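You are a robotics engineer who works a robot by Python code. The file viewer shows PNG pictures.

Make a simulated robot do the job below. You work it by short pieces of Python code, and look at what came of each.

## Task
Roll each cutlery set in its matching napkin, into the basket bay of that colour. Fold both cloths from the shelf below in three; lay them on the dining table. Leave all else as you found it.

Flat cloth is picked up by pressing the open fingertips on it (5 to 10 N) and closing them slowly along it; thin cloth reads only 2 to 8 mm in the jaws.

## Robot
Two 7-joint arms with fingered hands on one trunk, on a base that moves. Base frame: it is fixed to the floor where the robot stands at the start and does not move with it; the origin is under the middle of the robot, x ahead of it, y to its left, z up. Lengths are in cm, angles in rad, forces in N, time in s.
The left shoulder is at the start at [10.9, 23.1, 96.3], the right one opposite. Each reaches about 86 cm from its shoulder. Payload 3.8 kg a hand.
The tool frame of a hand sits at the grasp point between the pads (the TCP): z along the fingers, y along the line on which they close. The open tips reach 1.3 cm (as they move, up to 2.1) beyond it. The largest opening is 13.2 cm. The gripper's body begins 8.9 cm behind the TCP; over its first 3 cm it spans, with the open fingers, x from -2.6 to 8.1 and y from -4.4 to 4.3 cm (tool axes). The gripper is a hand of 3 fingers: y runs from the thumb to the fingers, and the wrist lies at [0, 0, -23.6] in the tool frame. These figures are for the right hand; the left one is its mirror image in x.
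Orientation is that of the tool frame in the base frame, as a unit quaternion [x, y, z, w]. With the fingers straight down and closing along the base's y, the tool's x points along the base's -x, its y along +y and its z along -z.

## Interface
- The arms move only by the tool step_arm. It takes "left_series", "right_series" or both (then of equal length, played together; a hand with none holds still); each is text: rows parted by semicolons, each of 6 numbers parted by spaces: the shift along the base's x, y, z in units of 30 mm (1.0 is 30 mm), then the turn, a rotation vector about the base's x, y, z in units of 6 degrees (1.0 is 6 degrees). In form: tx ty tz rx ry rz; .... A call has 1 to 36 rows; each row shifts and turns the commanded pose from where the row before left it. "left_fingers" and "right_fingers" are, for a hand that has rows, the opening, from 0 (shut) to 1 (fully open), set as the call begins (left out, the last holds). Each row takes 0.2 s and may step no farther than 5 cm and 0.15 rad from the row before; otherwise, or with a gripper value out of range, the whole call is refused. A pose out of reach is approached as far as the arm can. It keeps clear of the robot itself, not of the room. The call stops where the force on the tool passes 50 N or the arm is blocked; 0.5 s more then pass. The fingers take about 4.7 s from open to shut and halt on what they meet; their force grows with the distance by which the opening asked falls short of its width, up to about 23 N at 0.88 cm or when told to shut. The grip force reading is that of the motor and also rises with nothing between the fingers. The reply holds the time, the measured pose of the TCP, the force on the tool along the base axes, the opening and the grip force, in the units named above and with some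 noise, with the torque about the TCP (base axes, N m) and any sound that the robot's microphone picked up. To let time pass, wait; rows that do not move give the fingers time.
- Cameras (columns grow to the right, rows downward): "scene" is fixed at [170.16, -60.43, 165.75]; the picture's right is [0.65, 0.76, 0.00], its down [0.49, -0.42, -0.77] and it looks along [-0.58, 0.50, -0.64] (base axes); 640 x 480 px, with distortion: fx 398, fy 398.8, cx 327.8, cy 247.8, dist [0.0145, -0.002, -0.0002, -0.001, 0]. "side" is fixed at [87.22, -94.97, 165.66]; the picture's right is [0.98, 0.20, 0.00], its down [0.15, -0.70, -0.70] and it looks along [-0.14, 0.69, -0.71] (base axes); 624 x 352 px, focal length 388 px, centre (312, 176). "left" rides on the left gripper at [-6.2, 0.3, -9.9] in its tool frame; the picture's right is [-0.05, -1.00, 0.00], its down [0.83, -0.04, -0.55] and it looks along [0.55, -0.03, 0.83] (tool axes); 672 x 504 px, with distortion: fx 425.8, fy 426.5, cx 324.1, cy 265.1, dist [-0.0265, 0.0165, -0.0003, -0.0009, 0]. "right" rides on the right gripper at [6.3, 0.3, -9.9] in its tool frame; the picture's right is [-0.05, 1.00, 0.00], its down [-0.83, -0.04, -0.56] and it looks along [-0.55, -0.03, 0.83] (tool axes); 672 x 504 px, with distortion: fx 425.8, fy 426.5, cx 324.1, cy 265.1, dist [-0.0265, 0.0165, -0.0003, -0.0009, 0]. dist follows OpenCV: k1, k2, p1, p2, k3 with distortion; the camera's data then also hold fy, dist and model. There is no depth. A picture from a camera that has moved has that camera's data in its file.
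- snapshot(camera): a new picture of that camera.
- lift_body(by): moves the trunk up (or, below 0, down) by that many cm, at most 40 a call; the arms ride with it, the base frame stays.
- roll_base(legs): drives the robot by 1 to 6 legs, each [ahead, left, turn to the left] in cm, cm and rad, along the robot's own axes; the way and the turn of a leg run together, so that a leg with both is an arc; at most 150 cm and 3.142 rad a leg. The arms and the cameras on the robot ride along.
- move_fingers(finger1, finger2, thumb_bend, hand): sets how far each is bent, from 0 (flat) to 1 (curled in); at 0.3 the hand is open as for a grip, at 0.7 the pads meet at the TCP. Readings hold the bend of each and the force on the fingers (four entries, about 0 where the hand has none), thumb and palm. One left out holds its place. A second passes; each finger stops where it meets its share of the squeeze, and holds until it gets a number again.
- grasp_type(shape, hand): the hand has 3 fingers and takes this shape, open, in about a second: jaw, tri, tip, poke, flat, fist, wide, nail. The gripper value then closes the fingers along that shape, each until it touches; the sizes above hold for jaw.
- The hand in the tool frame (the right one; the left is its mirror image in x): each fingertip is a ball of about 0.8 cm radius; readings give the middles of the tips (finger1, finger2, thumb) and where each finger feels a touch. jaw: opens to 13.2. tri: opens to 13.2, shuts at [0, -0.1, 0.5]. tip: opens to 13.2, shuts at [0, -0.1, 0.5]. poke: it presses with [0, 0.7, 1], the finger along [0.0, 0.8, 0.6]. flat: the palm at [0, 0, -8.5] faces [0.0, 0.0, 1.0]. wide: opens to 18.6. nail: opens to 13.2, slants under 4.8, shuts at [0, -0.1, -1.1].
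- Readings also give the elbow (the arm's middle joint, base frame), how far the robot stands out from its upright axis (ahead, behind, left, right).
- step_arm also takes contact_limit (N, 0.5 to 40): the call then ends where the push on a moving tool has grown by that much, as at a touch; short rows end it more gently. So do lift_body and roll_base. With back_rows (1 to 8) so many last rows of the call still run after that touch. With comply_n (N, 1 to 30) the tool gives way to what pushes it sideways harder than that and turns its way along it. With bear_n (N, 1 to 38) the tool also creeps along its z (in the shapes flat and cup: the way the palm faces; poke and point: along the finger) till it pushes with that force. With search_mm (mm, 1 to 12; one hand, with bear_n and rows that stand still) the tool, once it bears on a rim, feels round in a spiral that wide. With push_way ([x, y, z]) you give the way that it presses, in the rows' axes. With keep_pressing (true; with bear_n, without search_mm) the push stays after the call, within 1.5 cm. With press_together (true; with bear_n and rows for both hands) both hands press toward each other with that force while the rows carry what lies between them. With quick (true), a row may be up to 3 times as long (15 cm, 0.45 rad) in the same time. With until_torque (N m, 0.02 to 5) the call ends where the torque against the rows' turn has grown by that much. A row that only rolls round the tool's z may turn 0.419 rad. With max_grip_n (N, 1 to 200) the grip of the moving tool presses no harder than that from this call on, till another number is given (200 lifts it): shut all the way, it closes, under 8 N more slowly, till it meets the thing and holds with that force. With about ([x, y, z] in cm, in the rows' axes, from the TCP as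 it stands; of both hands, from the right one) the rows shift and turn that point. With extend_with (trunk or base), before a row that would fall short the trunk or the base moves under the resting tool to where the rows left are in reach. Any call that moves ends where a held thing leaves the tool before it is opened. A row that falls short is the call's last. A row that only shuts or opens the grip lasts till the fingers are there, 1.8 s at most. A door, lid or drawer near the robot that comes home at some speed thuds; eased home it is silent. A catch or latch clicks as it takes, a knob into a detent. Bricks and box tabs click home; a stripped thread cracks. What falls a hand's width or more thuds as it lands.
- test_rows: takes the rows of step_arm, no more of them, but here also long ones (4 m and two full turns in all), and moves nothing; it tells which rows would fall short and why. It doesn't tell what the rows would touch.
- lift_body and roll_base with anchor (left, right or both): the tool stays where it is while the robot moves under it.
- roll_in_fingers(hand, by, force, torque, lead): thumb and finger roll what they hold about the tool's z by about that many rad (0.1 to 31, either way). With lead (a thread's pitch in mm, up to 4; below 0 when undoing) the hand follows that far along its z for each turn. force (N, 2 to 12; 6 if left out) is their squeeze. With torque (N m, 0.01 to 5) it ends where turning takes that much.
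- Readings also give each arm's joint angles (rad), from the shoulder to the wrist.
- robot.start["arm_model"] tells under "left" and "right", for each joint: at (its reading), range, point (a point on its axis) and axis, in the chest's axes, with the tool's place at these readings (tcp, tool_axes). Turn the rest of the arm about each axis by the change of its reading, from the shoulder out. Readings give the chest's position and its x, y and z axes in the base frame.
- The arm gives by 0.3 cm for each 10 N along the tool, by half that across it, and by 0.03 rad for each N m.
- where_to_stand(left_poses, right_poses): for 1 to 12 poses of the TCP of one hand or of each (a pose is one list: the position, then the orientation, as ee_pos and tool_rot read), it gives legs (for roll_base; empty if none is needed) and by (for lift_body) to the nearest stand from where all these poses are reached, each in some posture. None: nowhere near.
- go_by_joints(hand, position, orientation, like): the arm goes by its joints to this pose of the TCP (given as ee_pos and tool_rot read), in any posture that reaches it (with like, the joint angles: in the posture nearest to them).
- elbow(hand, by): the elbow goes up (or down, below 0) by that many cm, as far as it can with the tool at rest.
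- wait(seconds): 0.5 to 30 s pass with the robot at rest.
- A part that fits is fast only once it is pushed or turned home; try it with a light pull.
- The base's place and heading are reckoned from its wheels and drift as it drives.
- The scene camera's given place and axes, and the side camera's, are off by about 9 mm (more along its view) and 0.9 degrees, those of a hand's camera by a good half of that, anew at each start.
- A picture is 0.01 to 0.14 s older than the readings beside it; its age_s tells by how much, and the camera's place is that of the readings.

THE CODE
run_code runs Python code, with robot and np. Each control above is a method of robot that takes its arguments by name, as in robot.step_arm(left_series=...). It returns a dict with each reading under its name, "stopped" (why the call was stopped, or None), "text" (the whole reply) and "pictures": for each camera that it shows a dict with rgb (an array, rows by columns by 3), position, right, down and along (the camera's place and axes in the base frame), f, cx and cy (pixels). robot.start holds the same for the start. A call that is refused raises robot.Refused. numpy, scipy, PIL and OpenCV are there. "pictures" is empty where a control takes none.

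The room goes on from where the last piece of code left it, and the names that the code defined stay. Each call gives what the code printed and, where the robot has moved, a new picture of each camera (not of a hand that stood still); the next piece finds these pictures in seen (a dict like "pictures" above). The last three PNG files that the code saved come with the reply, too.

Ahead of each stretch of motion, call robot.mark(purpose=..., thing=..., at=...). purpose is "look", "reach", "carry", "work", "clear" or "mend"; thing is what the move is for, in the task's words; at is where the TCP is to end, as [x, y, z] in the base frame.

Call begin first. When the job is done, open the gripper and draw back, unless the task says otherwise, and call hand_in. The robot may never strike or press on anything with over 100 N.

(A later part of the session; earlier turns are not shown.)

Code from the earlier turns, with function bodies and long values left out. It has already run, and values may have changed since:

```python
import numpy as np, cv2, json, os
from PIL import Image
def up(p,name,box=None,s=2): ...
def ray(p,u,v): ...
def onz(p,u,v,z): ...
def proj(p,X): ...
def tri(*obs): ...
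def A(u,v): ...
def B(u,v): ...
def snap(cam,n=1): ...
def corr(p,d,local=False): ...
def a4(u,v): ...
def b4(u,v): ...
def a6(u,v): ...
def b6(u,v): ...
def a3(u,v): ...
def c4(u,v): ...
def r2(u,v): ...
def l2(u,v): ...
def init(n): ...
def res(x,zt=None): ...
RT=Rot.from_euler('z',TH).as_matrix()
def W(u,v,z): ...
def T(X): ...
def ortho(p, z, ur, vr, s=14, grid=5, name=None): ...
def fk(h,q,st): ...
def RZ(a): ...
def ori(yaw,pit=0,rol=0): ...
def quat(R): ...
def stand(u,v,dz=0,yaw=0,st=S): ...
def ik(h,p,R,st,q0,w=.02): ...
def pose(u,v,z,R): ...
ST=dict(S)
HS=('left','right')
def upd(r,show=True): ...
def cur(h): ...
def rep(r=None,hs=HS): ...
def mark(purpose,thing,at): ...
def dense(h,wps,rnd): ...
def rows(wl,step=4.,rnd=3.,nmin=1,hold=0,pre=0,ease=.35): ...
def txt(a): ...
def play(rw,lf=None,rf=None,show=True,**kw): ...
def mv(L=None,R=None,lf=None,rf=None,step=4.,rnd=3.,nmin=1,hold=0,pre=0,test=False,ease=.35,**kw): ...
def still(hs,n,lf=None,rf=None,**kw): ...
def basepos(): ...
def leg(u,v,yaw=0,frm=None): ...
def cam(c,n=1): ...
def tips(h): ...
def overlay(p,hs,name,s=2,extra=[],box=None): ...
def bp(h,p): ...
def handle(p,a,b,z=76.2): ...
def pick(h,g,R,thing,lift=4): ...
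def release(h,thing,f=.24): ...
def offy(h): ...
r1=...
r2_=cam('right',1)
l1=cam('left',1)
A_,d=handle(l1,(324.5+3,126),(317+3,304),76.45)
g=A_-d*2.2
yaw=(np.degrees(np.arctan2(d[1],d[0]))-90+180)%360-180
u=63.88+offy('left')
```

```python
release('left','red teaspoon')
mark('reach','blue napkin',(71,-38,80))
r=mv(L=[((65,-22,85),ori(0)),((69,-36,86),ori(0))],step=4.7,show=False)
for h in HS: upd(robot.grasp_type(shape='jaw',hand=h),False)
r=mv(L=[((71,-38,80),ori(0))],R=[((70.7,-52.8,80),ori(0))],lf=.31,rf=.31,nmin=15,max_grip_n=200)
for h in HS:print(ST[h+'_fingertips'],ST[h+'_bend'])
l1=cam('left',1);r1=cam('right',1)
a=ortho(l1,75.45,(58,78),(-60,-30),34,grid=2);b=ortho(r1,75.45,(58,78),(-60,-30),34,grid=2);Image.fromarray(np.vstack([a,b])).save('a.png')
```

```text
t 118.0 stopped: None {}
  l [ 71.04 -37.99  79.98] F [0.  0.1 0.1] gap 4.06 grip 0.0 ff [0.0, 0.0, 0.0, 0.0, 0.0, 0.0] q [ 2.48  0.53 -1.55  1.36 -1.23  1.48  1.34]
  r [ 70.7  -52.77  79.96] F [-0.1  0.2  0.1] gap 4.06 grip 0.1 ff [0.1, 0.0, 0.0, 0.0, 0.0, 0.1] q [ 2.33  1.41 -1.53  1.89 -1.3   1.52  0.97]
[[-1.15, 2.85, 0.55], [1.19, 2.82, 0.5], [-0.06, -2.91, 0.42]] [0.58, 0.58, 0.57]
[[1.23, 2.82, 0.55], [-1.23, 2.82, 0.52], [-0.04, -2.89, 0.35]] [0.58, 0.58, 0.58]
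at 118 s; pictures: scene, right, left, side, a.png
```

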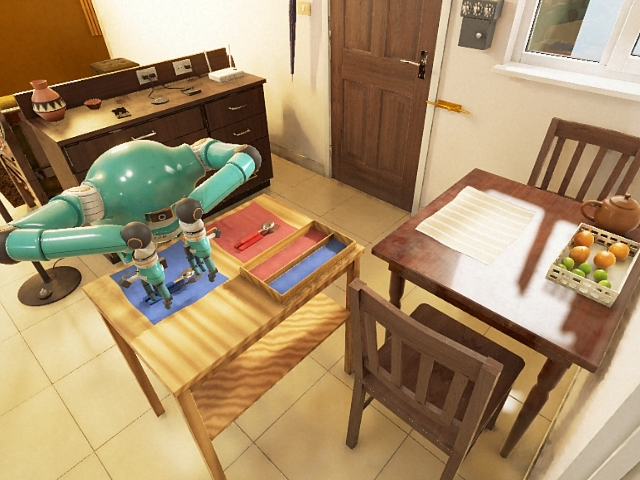

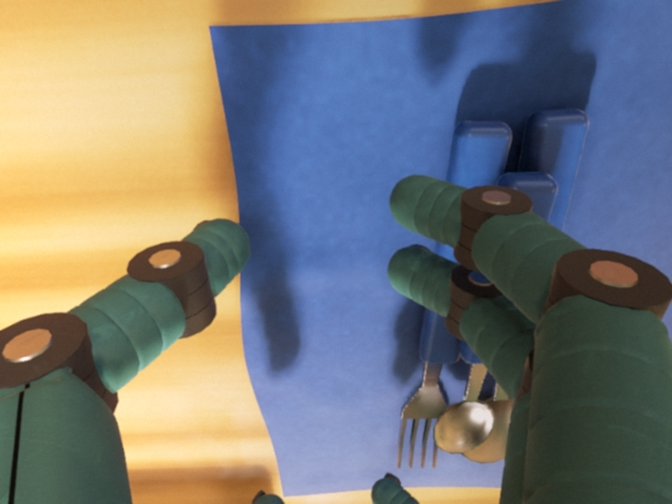

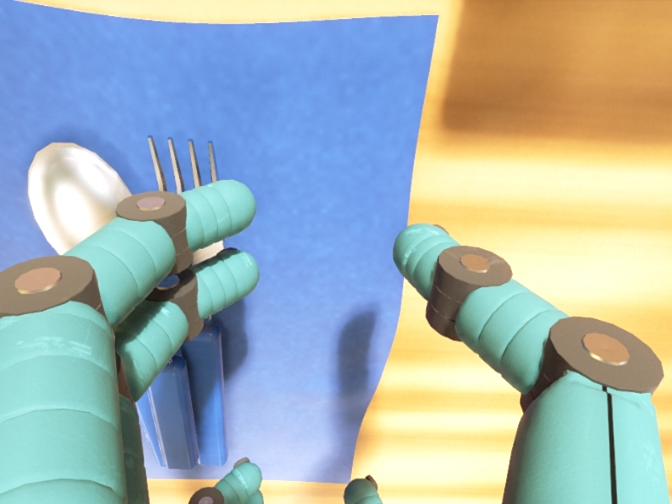

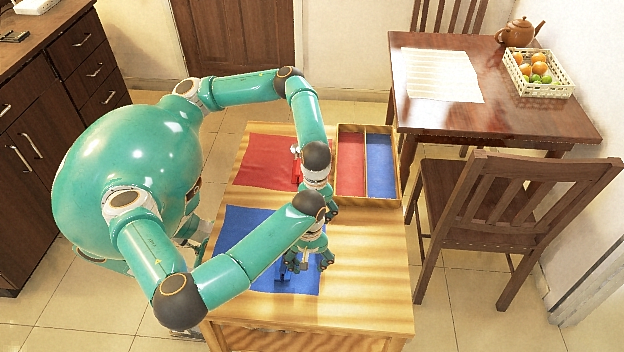

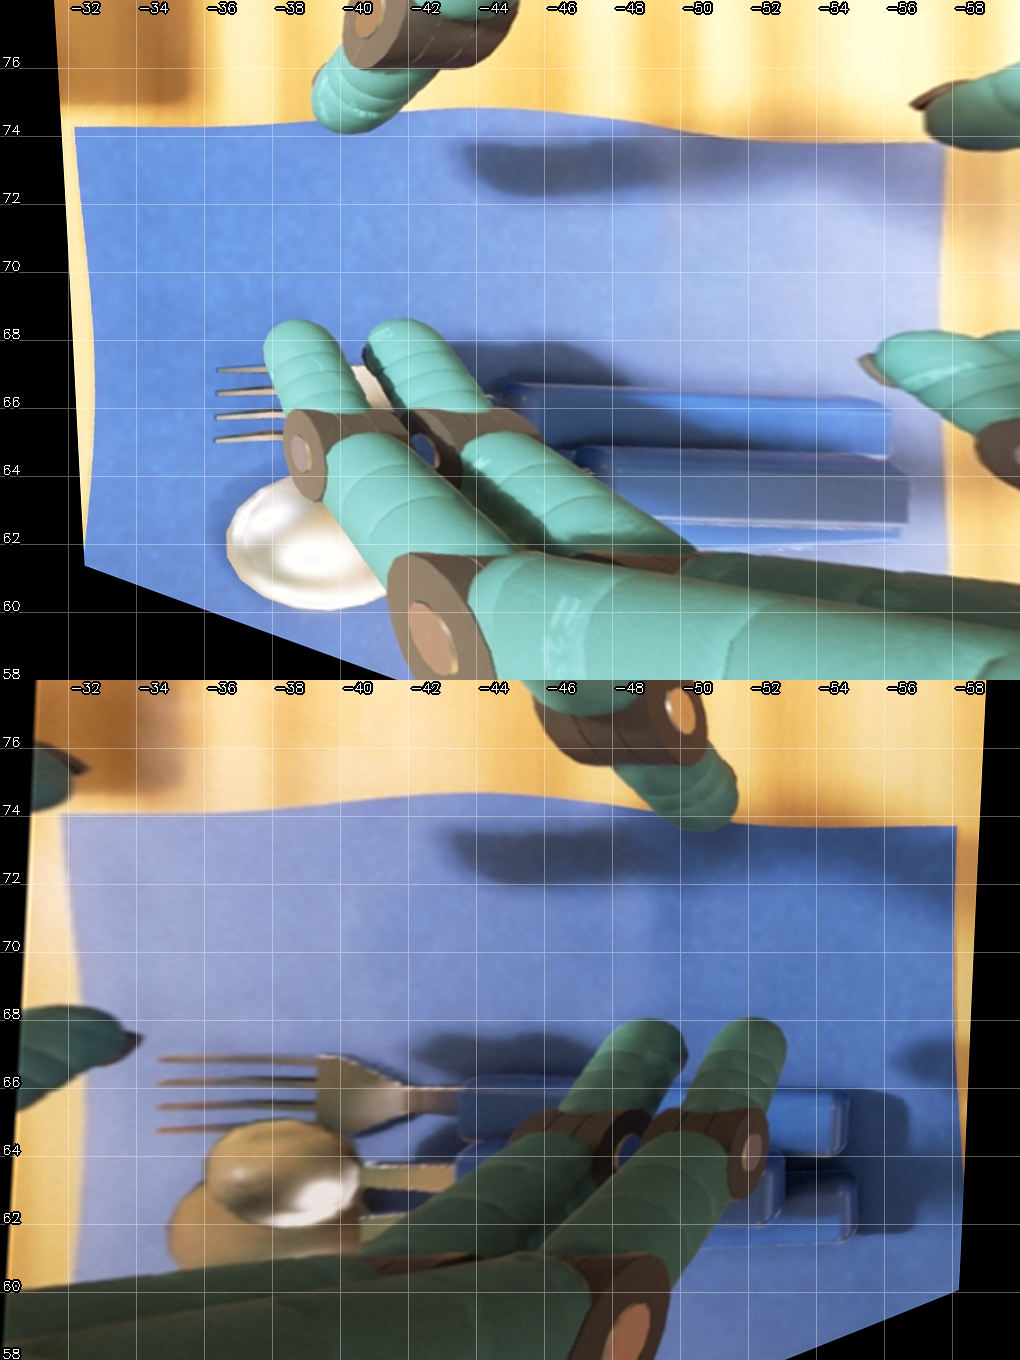

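```python
mark('reach','blue napkin',(71.15,-38,76.7))
r=mv(L=[((71.15,-38,77.2),ori(0))],R=[((70.7,-52.8,77.2),ori(0))],lf=.28,rf=.28,step=1.5,show=False)
r=still(HS,6,bear_n=6)
```

```text
t 120.5 stopped: None {}
  l [ 71.13 -37.95  77.07] F [0.4 0.8 7.3] gap 3.52 grip 0.1 ff [0.0, 0.0, 0.0, 0.0, 0.0, 0.0] q [ 2.44  0.52 -1.57  1.38 -1.28  1.44  1.36]
  r [ 70.63 -52.84  77.27] F [ 0.  -0.8  4.8] gap 3.7 grip 0.0 ff [0.1, 0.0, 0.0, 0.0, 0.0, 0.1] q [ 2.27  1.41 -1.54  1.92 -1.35  1.46  0.98]
at 120 s; pictures: scene, right, left, side
```

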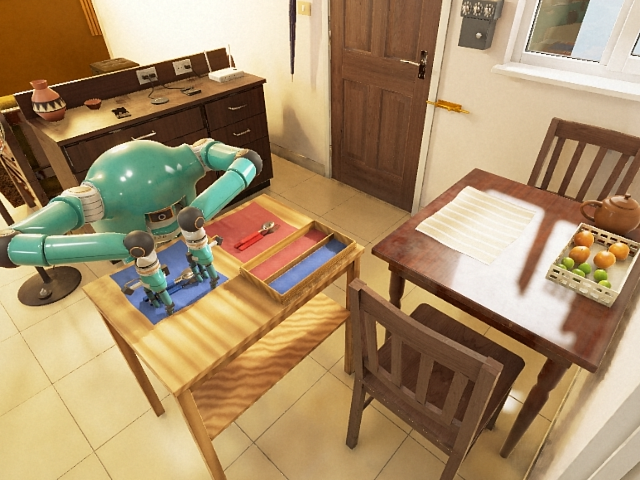

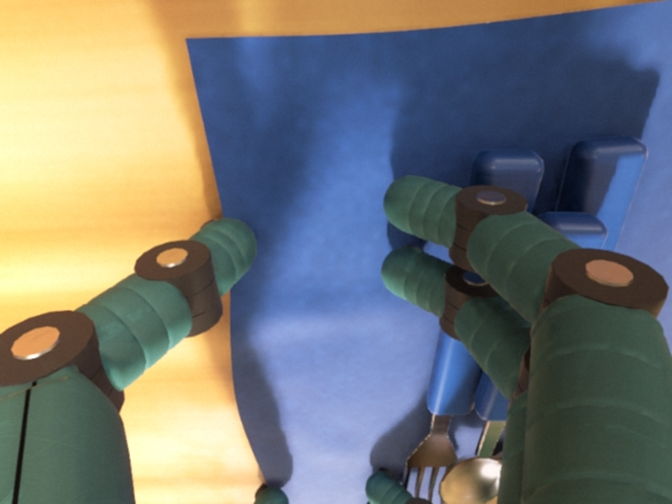

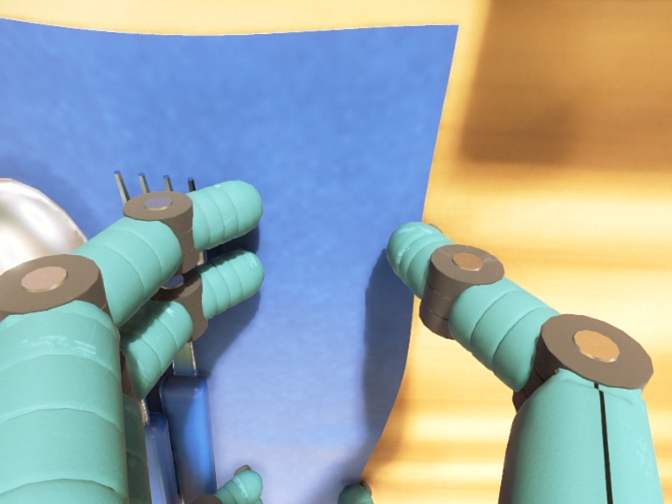

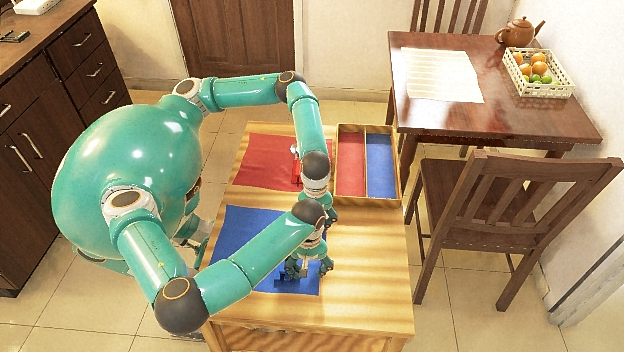

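```python
def trow(d,rot=(0,0,0)): return np.r_[RT@np.array(d,float)/3,RT@np.array(rot,float)/6]
mark('work','blue napkin',(69.7,-38,77))
a=np.array([trow((-.24,0,0))]*6+[np.zeros(6)]*3)
r=play({'left':a,'right':a},lf=0,rf=0,bear_n=6)
for h in HS:print(ST[h+'_fingertips'],ST[h+'_bend'])
```

```text
t 122.8 stopped: None {}
  l [ 69.67 -38.01  77.13] F [-0.5 -0.9  6.1] gap 0.0 grip 22.8 ff [0.0, 0.1, 0.1, 0.1, 0.0, 0.1] q [ 2.44  0.53 -1.57  1.44 -1.28  1.43  1.4 ]
  r [ 69.23 -52.77  77.43] F [0.7 0.8 7.1] gap 0.0 grip 22.9 ff [0.1, 0.1, 0.1, 0.1, 4.9, 0.0] q [ 2.27  1.44 -1.53  1.98 -1.35  1.46  1.01]
[[-1.21, 0.44, 0.6], [1.19, 0.32, 0.66], [0.02, -0.45, 0.44]] [0.71, 0.71, 0.7]
[[1.17, 0.61, 0.58], [-1.13, 0.46, 0.58], [-0.01, -0.65, 0.63]] [0.7, 0.71, 0.7]
at 123 s; pictures: scene, right, left, side
```

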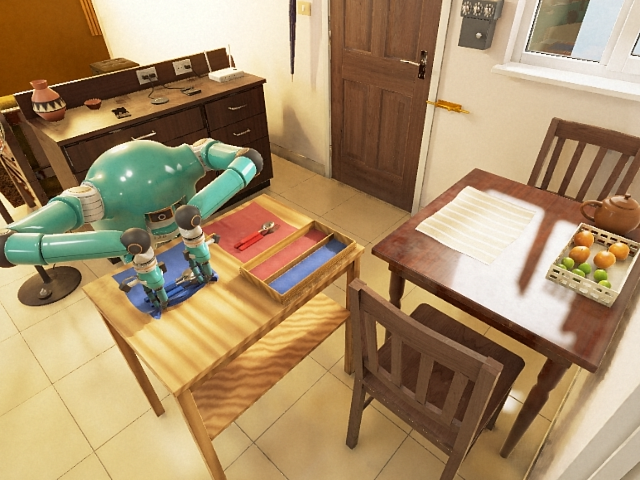

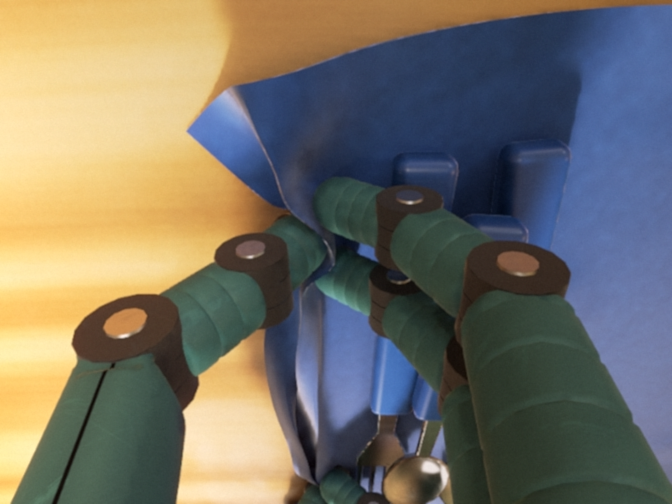

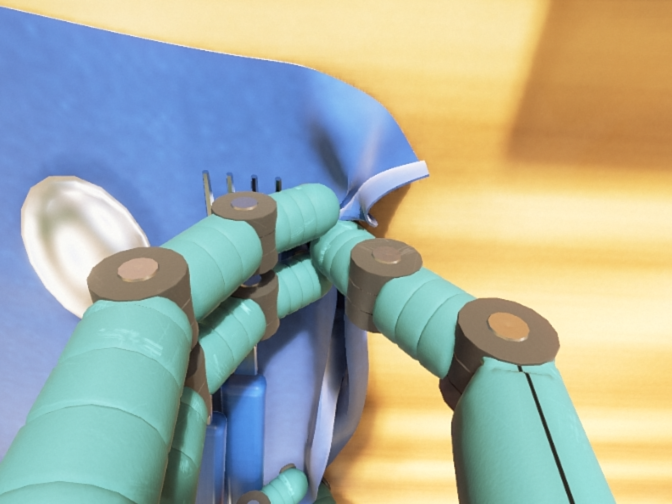

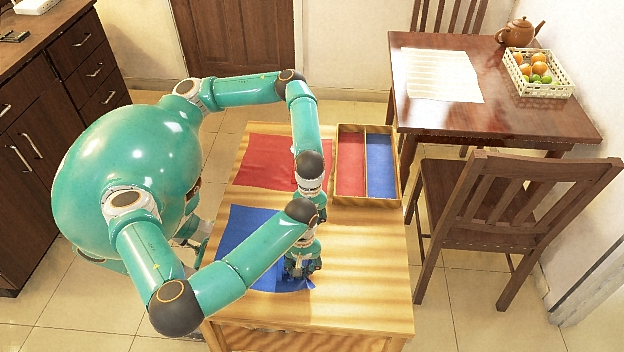

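```python
pl,_=cur('left');pr,_=cur('right')
mark('work','blue napkin',pl+[-1.5,0,2.6])
r=mv(L=[pl+[-.2,0,1.2],pl+[-1.5,0,2.6]],R=[pr+[-.2,0,1.2],pr+[-1.4,0,2.6]],step=.8,rnd=1)
for h in HS:print(ST[h+'_fingertips'],ST[h+'_bend'])
def hands(name='a.png',s=1.5,box=(120,40,552,504)):
    ims=[cam(h,1) for h in HS]
    Image.fromarray(np.hstack([cv2.resize(p['rgb'][box[1]:box[3],box[0]:box[2]],None,fx=s,fy=s,interpolation=cv2.INTER_CUBIC) for p in ims])).save(name);return ims
def fixed(c,name='b.png',r=22,s=None,n=2):
    out=[]
    for k in('scene','side'):
        p=cam(k,n);uv=proj(p,W(*c))[0];d=(W(*c)-p['position'])@p['along'];w=int(r*p['f']/d)
        im=cv2.getRectSubPix(p['rgb'],(2*w,2*w),(float(uv[0]),float(uv[1])));out.append(cv2.resize(im,(680,680),interpolation=cv2.INTER_CUBIC))
    Image.fromarray(np.hstack(out)).save(name)
fixed((64,-45,78),r=20)
```

```text
t 124.7 stopped: None {}
  l [ 68.21 -38.03  79.41] F [ 0.5 -2.   0. ] gap 0.0 grip 23.1 ff [0.1, 0.0, 0.1, 0.0, 0.1, 0.0] q [ 2.48  0.55 -1.54  1.48 -1.25  1.46  1.44]
  r [ 67.82 -52.87  79.65] F [-0.1  2.  -0.4] gap 0.0 grip 23.0 ff [0.1, 0.0, 0.1, 0.0, 0.1, 0.1] q [ 2.31  1.47 -1.5   2.02 -1.31  1.51  1.03]
[[-1.21, 0.44, 0.6], [1.19, 0.32, 0.66], [0.02, -0.45, 0.44]] [0.71, 0.71, 0.7]
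[[1.17, 0.61, 0.58], [-1.18, 0.43, 0.55], [0.01, -0.47, 0.4]] [0.7, 0.71, 0.7]
at 125 s; pictures: scene, right, left, side, b.png
```

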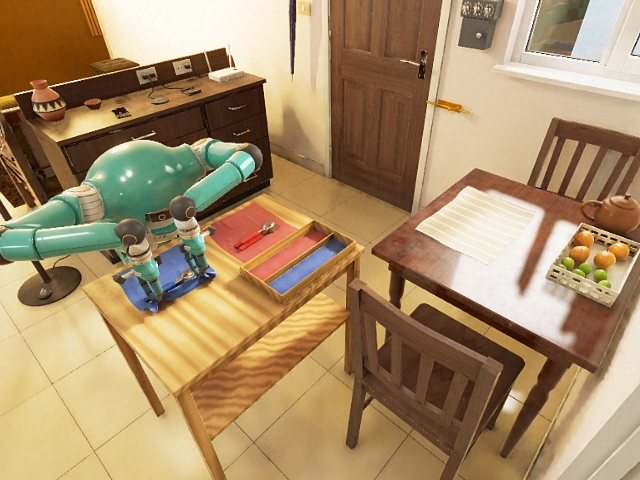

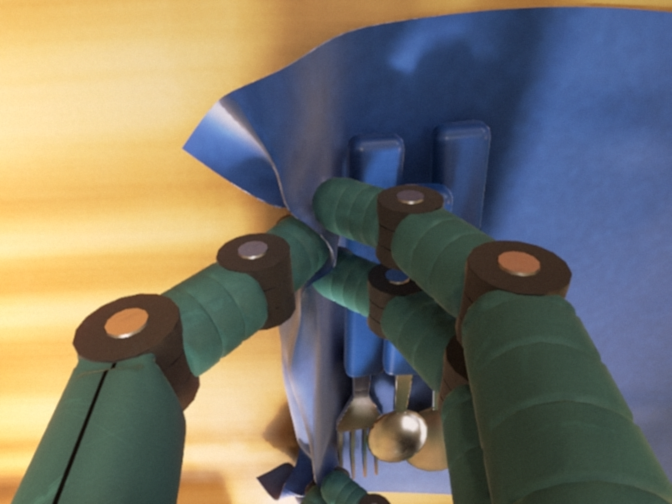

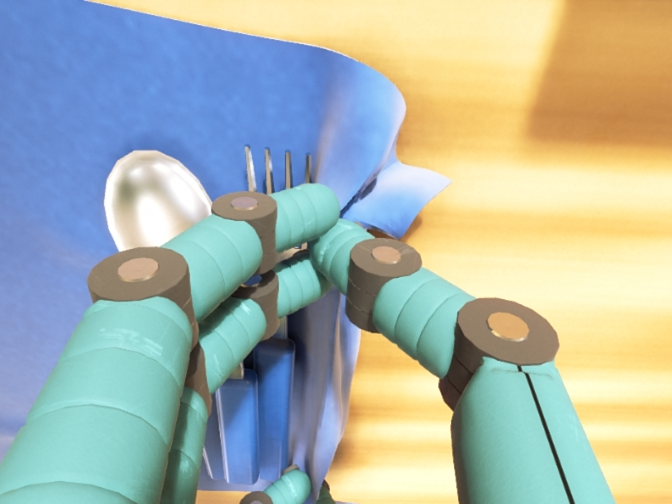

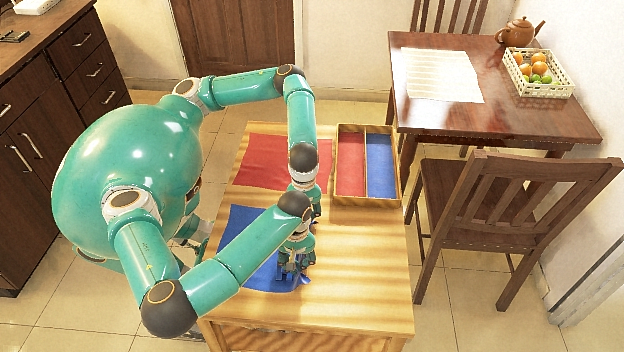

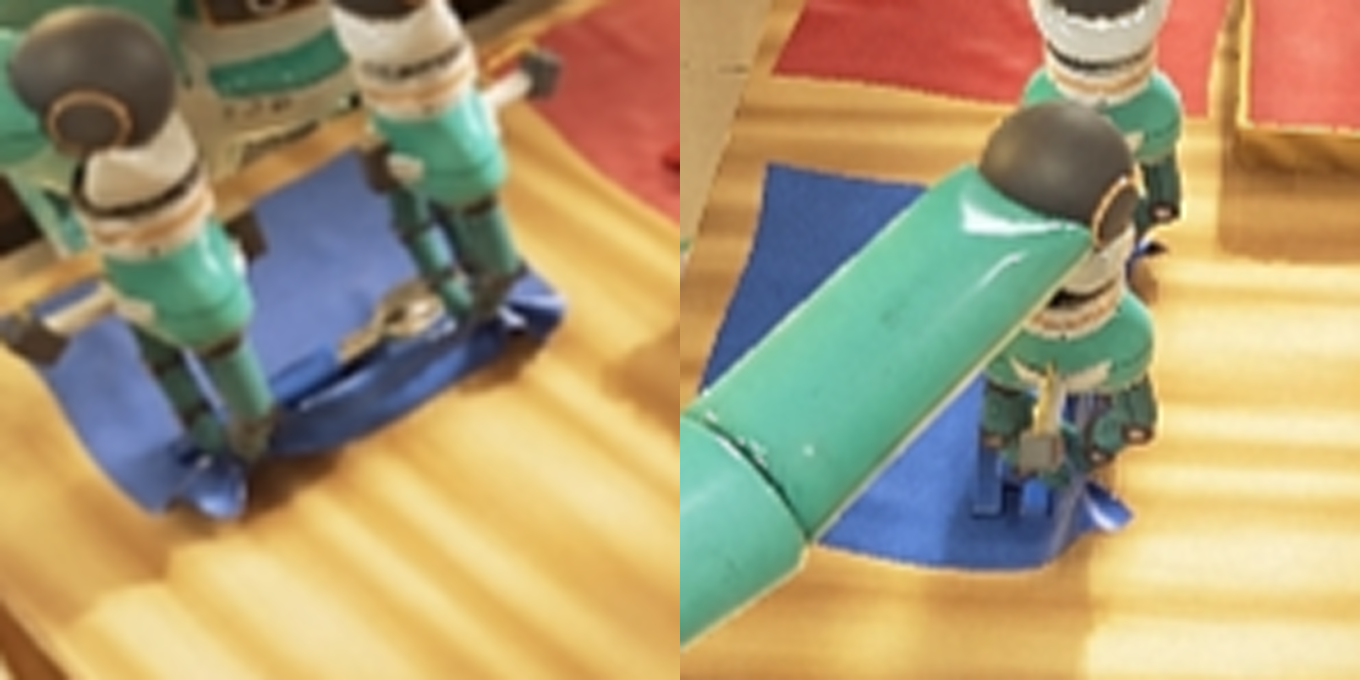

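```python
mark('work','blue napkin',(62.5,-38.2,80.5))
r=mv(L=[(66.3,-38.2,80.5),(62.5,-38.2,80.5)],R=[(65.9,-52.7,80.7),(62.3,-52.7,80.7)],step=1.,rnd=1.5)
fixed((64,-45,78),r=20)
```

```text
t 127.0 stopped: None {}
  l [ 62.52 -38.17  80.51] F [ 0.1  0.1 -0.2] gap 0.0 grip 22.9 ff [0.0, 0.0, 0.0, 0.0, 0.1, 0.1] q [ 2.52  0.57 -1.51  1.68 -1.23  1.44  1.62]
  r [ 62.32 -52.68  80.77] F [-0.1  0.1  0. ] gap 0.0 grip 22.5 ff [0.0, 0.0, 0.1, 0.0, 0.0, 0.0] q [ 2.33  1.57 -1.45  2.22 -1.26  1.53  1.15]
at 127 s; pictures: scene, right, left, side, b.png
```

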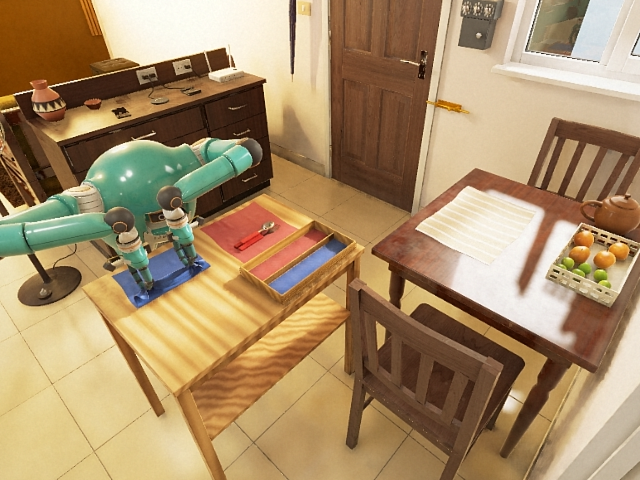

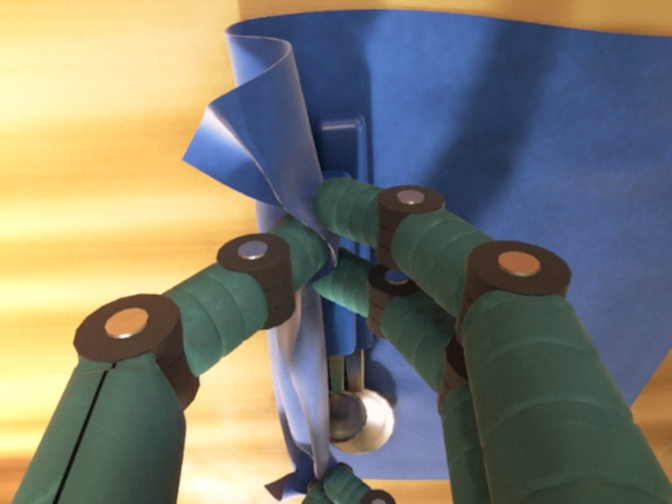

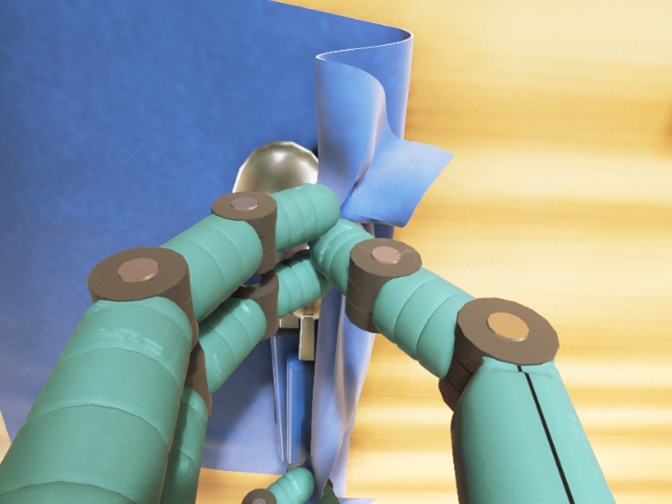

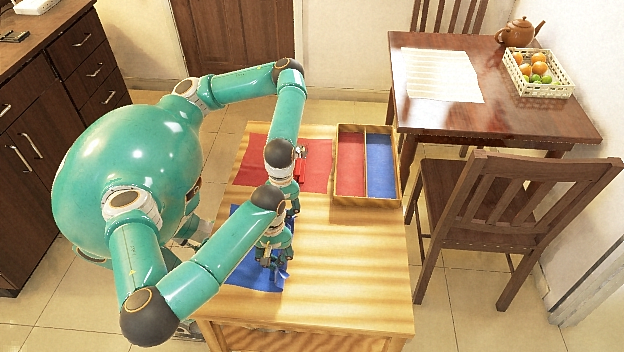

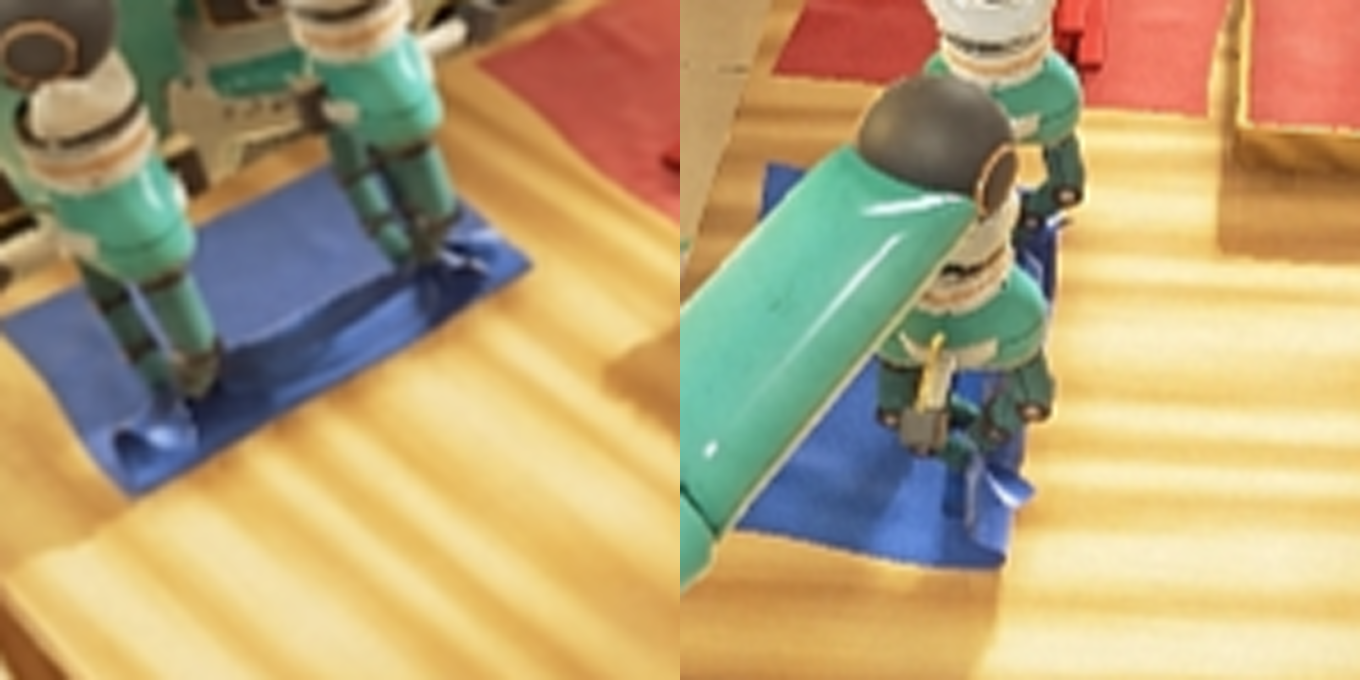

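```python
mark('work','blue napkin',(58.3,-38.2,78.8))
r=mv(L=[(60,-38.2,80.2),(58.3,-38.2,78.8)],R=[(60,-52.7,80.4),(58.3,-52.7,79.0)],step=1.,rnd=1.5)
fixed((62,-45,78),r=20)
```

```text
t 129.0 stopped: None {}
  l [ 58.26 -38.26  78.83] F [ 0.1 -0.   0.5] gap 0.0 grip 23.2 ff [0.0, 0.0, 0.0, 0.1, 0.0, 0.0] q [ 2.52  0.56 -1.52  1.82 -1.25  1.39  1.76]
  r [ 58.33 -52.7   78.99] F [0.1 0.2 0.6] gap 0.0 grip 22.9 ff [0.0, 0.1, 0.0, 0.0, 0.0, 0.0] q [ 2.3   1.63 -1.44  2.38 -1.29  1.48  1.23]
at 129 s; pictures: scene, right, left, side, b.png
```

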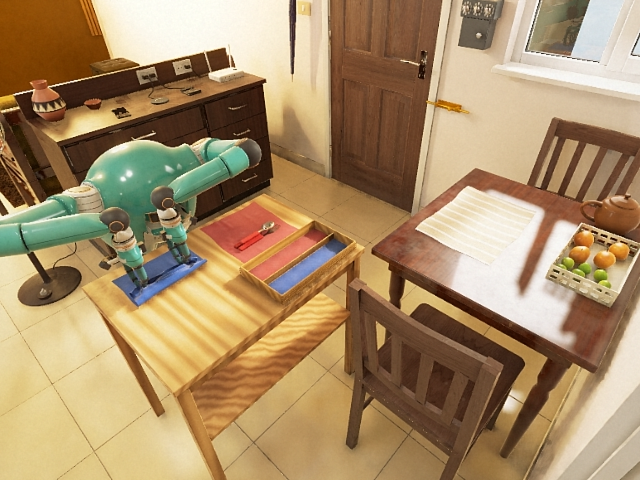

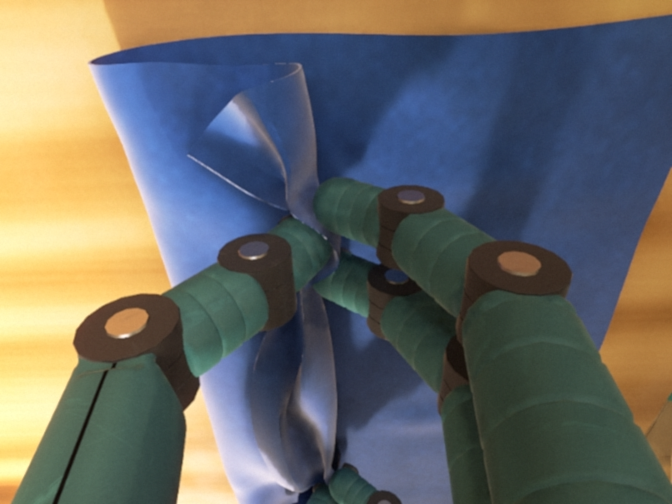

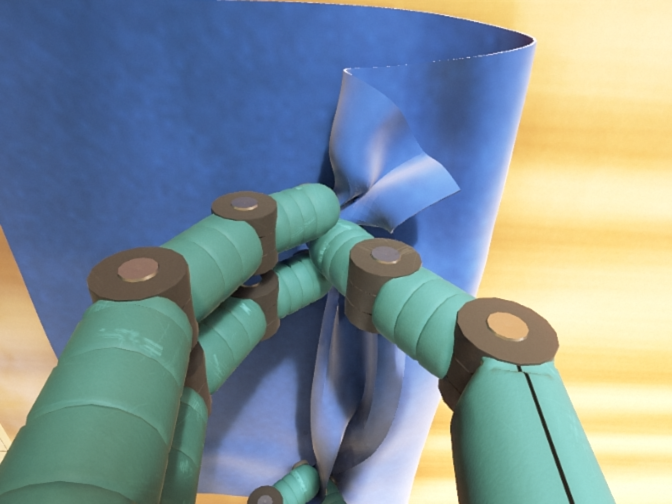

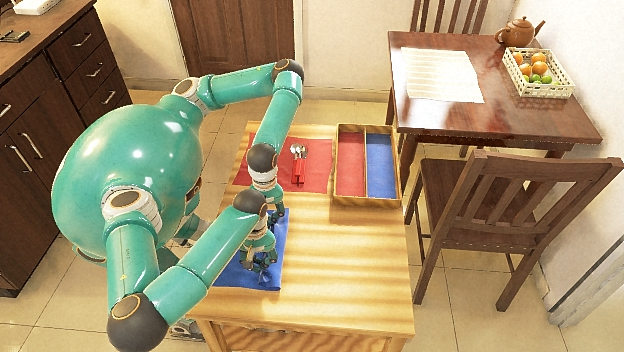

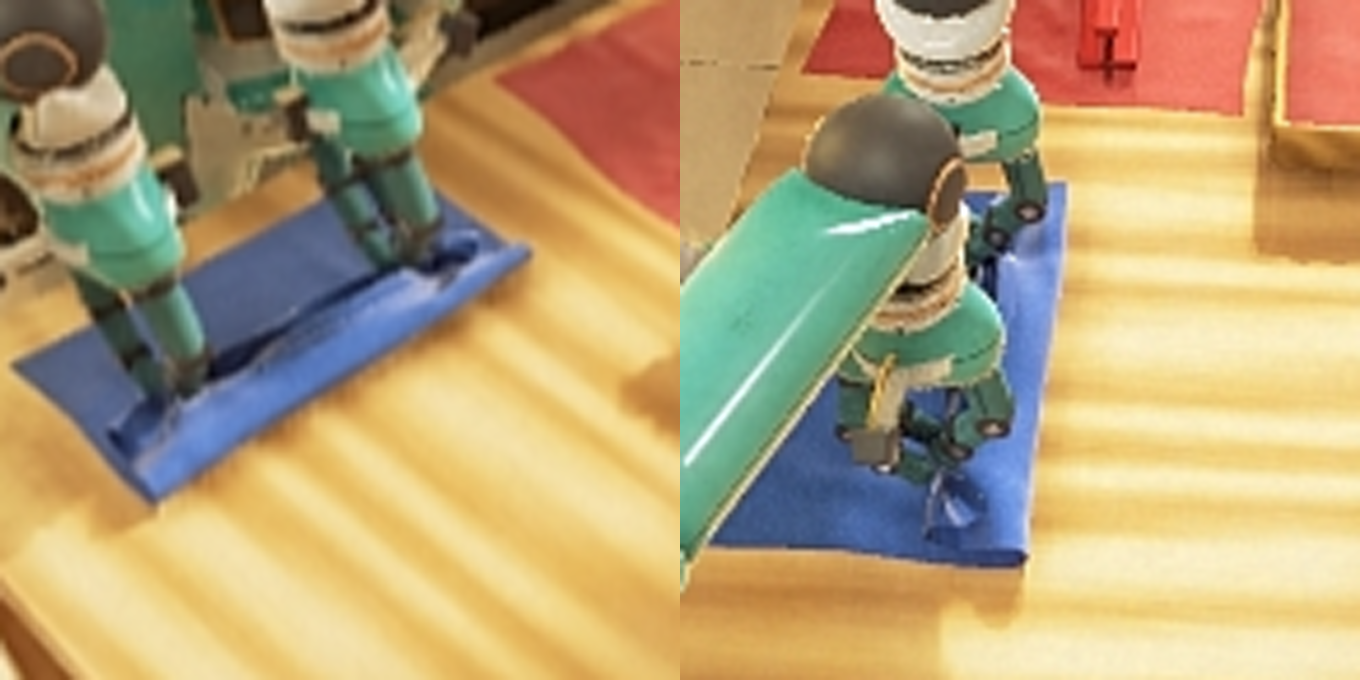

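```python
mark('clear','blue napkin',(55.5,-38,85))
r=mv(L=[(58.0,-38.2,79.4)],R=[(58.0,-52.7,79.6)],lf=.17,rf=.17,nmin=5,show=False)
hands('a.png')
r=mv(L=[(55.5,-38.2,80.2),(55.5,-37,85)],R=[(55.5,-53.2,80.4),(55.5,-55,85)],step=1.8,rnd=1.5)
fixed((62,-45,78),r=20)
```

```text
t 132.0 stopped: None {}
  l [ 55.46 -36.96  85.07] F [-0.1  0.3 -0.2] gap 2.34 grip 0.0 ff [0.0, 0.1, 0.0, 0.1, 0.1, 0.0] q [ 2.63  0.62 -1.43  1.88 -1.12  1.46  1.79]
  r [ 55.41 -55.04  85.02] F [-0.3 -0.3 -0.2] gap 2.32 grip 0.0 ff [0.0, 0.0, 0.1, 0.1, 0.0, 0.0] q [ 2.4   1.76 -1.32  2.4  -1.1   1.63  1.18]
at 132 s; pictures: scene, right, left, side, a.png, b.png
```

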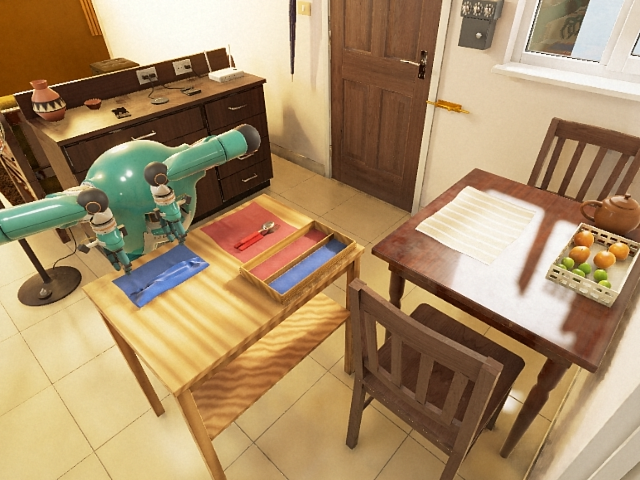

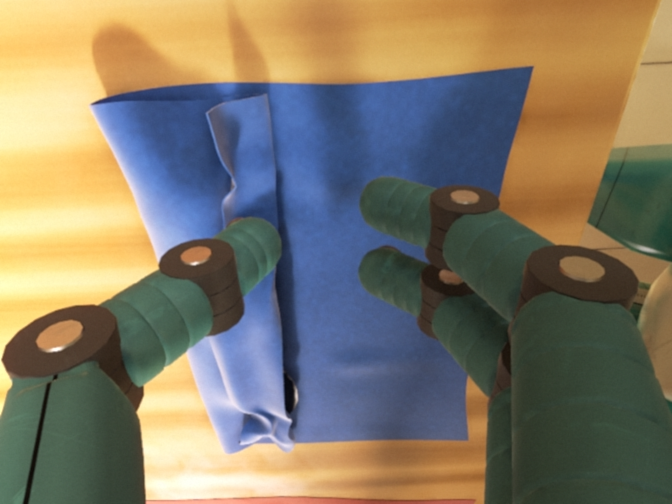

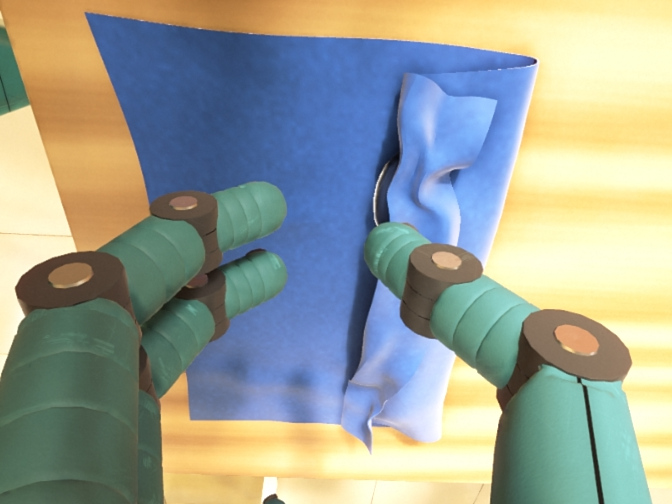

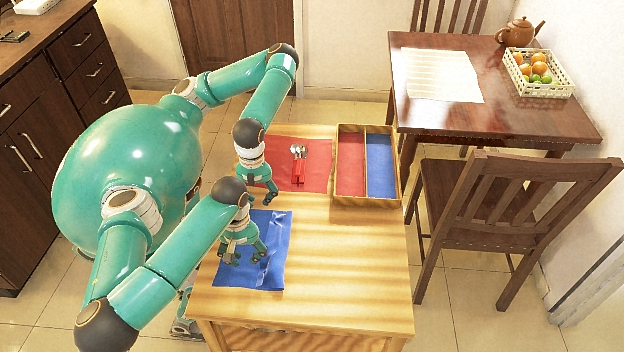

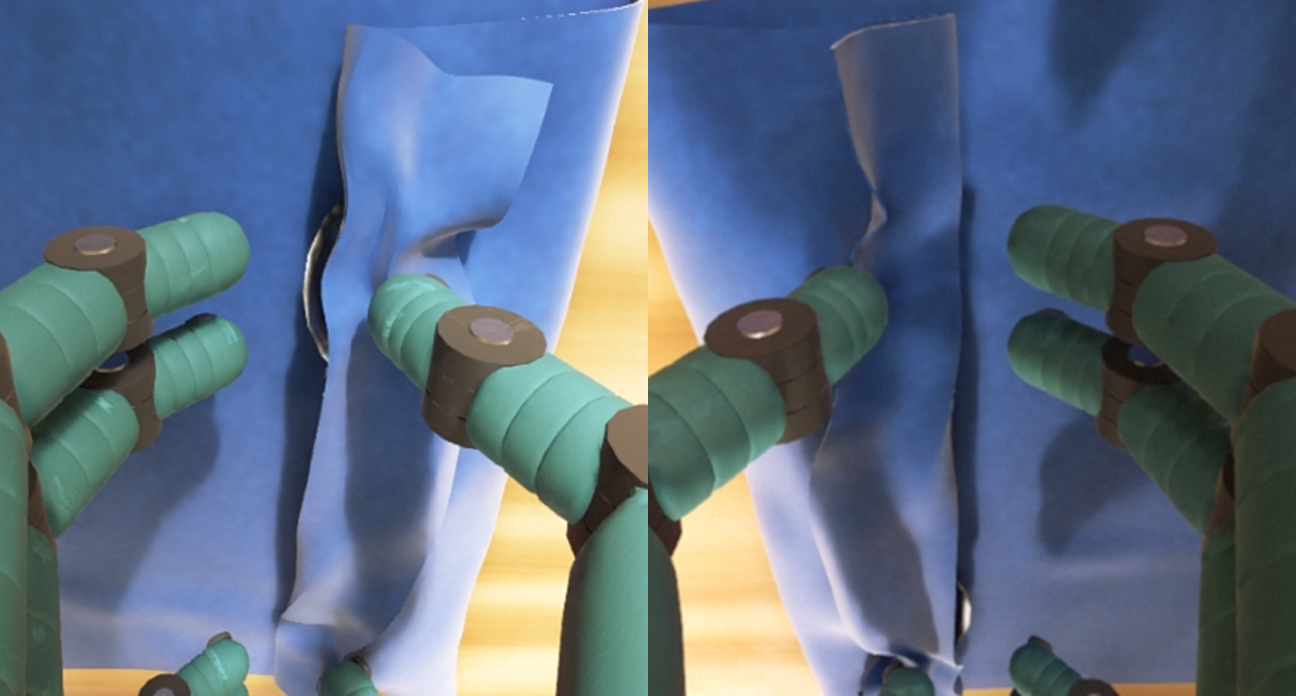

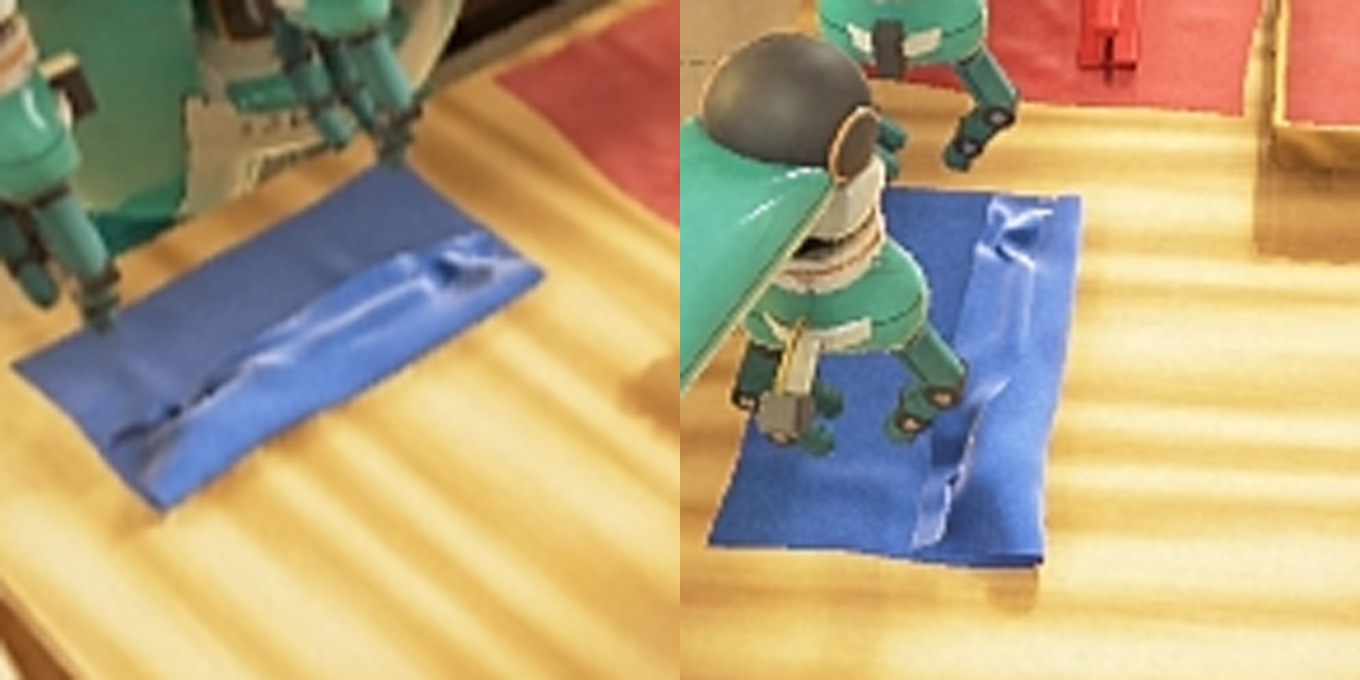

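```python
l1=cam('left',2);r1=cam('right',2)
a=ortho(l1,76.8,(42,70),(-60,-30),22,grid=2);b=ortho(r1,76.8,(42,70),(-60,-30),22,grid=2)
c=ortho(cam('side',3),76.8,(42,70),(-60,-30),22,grid=2);d=ortho(cam('scene',3),76.8,(42,70),(-60,-30),22,grid=2)
Image.fromarray(np.vstack([np.hstack([a,b]),np.hstack([c,d])])).save('a.png')
up(l1,'b.png',(280,20,600,480),3);up(r1,'c.png',(60,40,380,480),3)
```

```text
at 132 s; pictures: a.png, b.png, c.png
```

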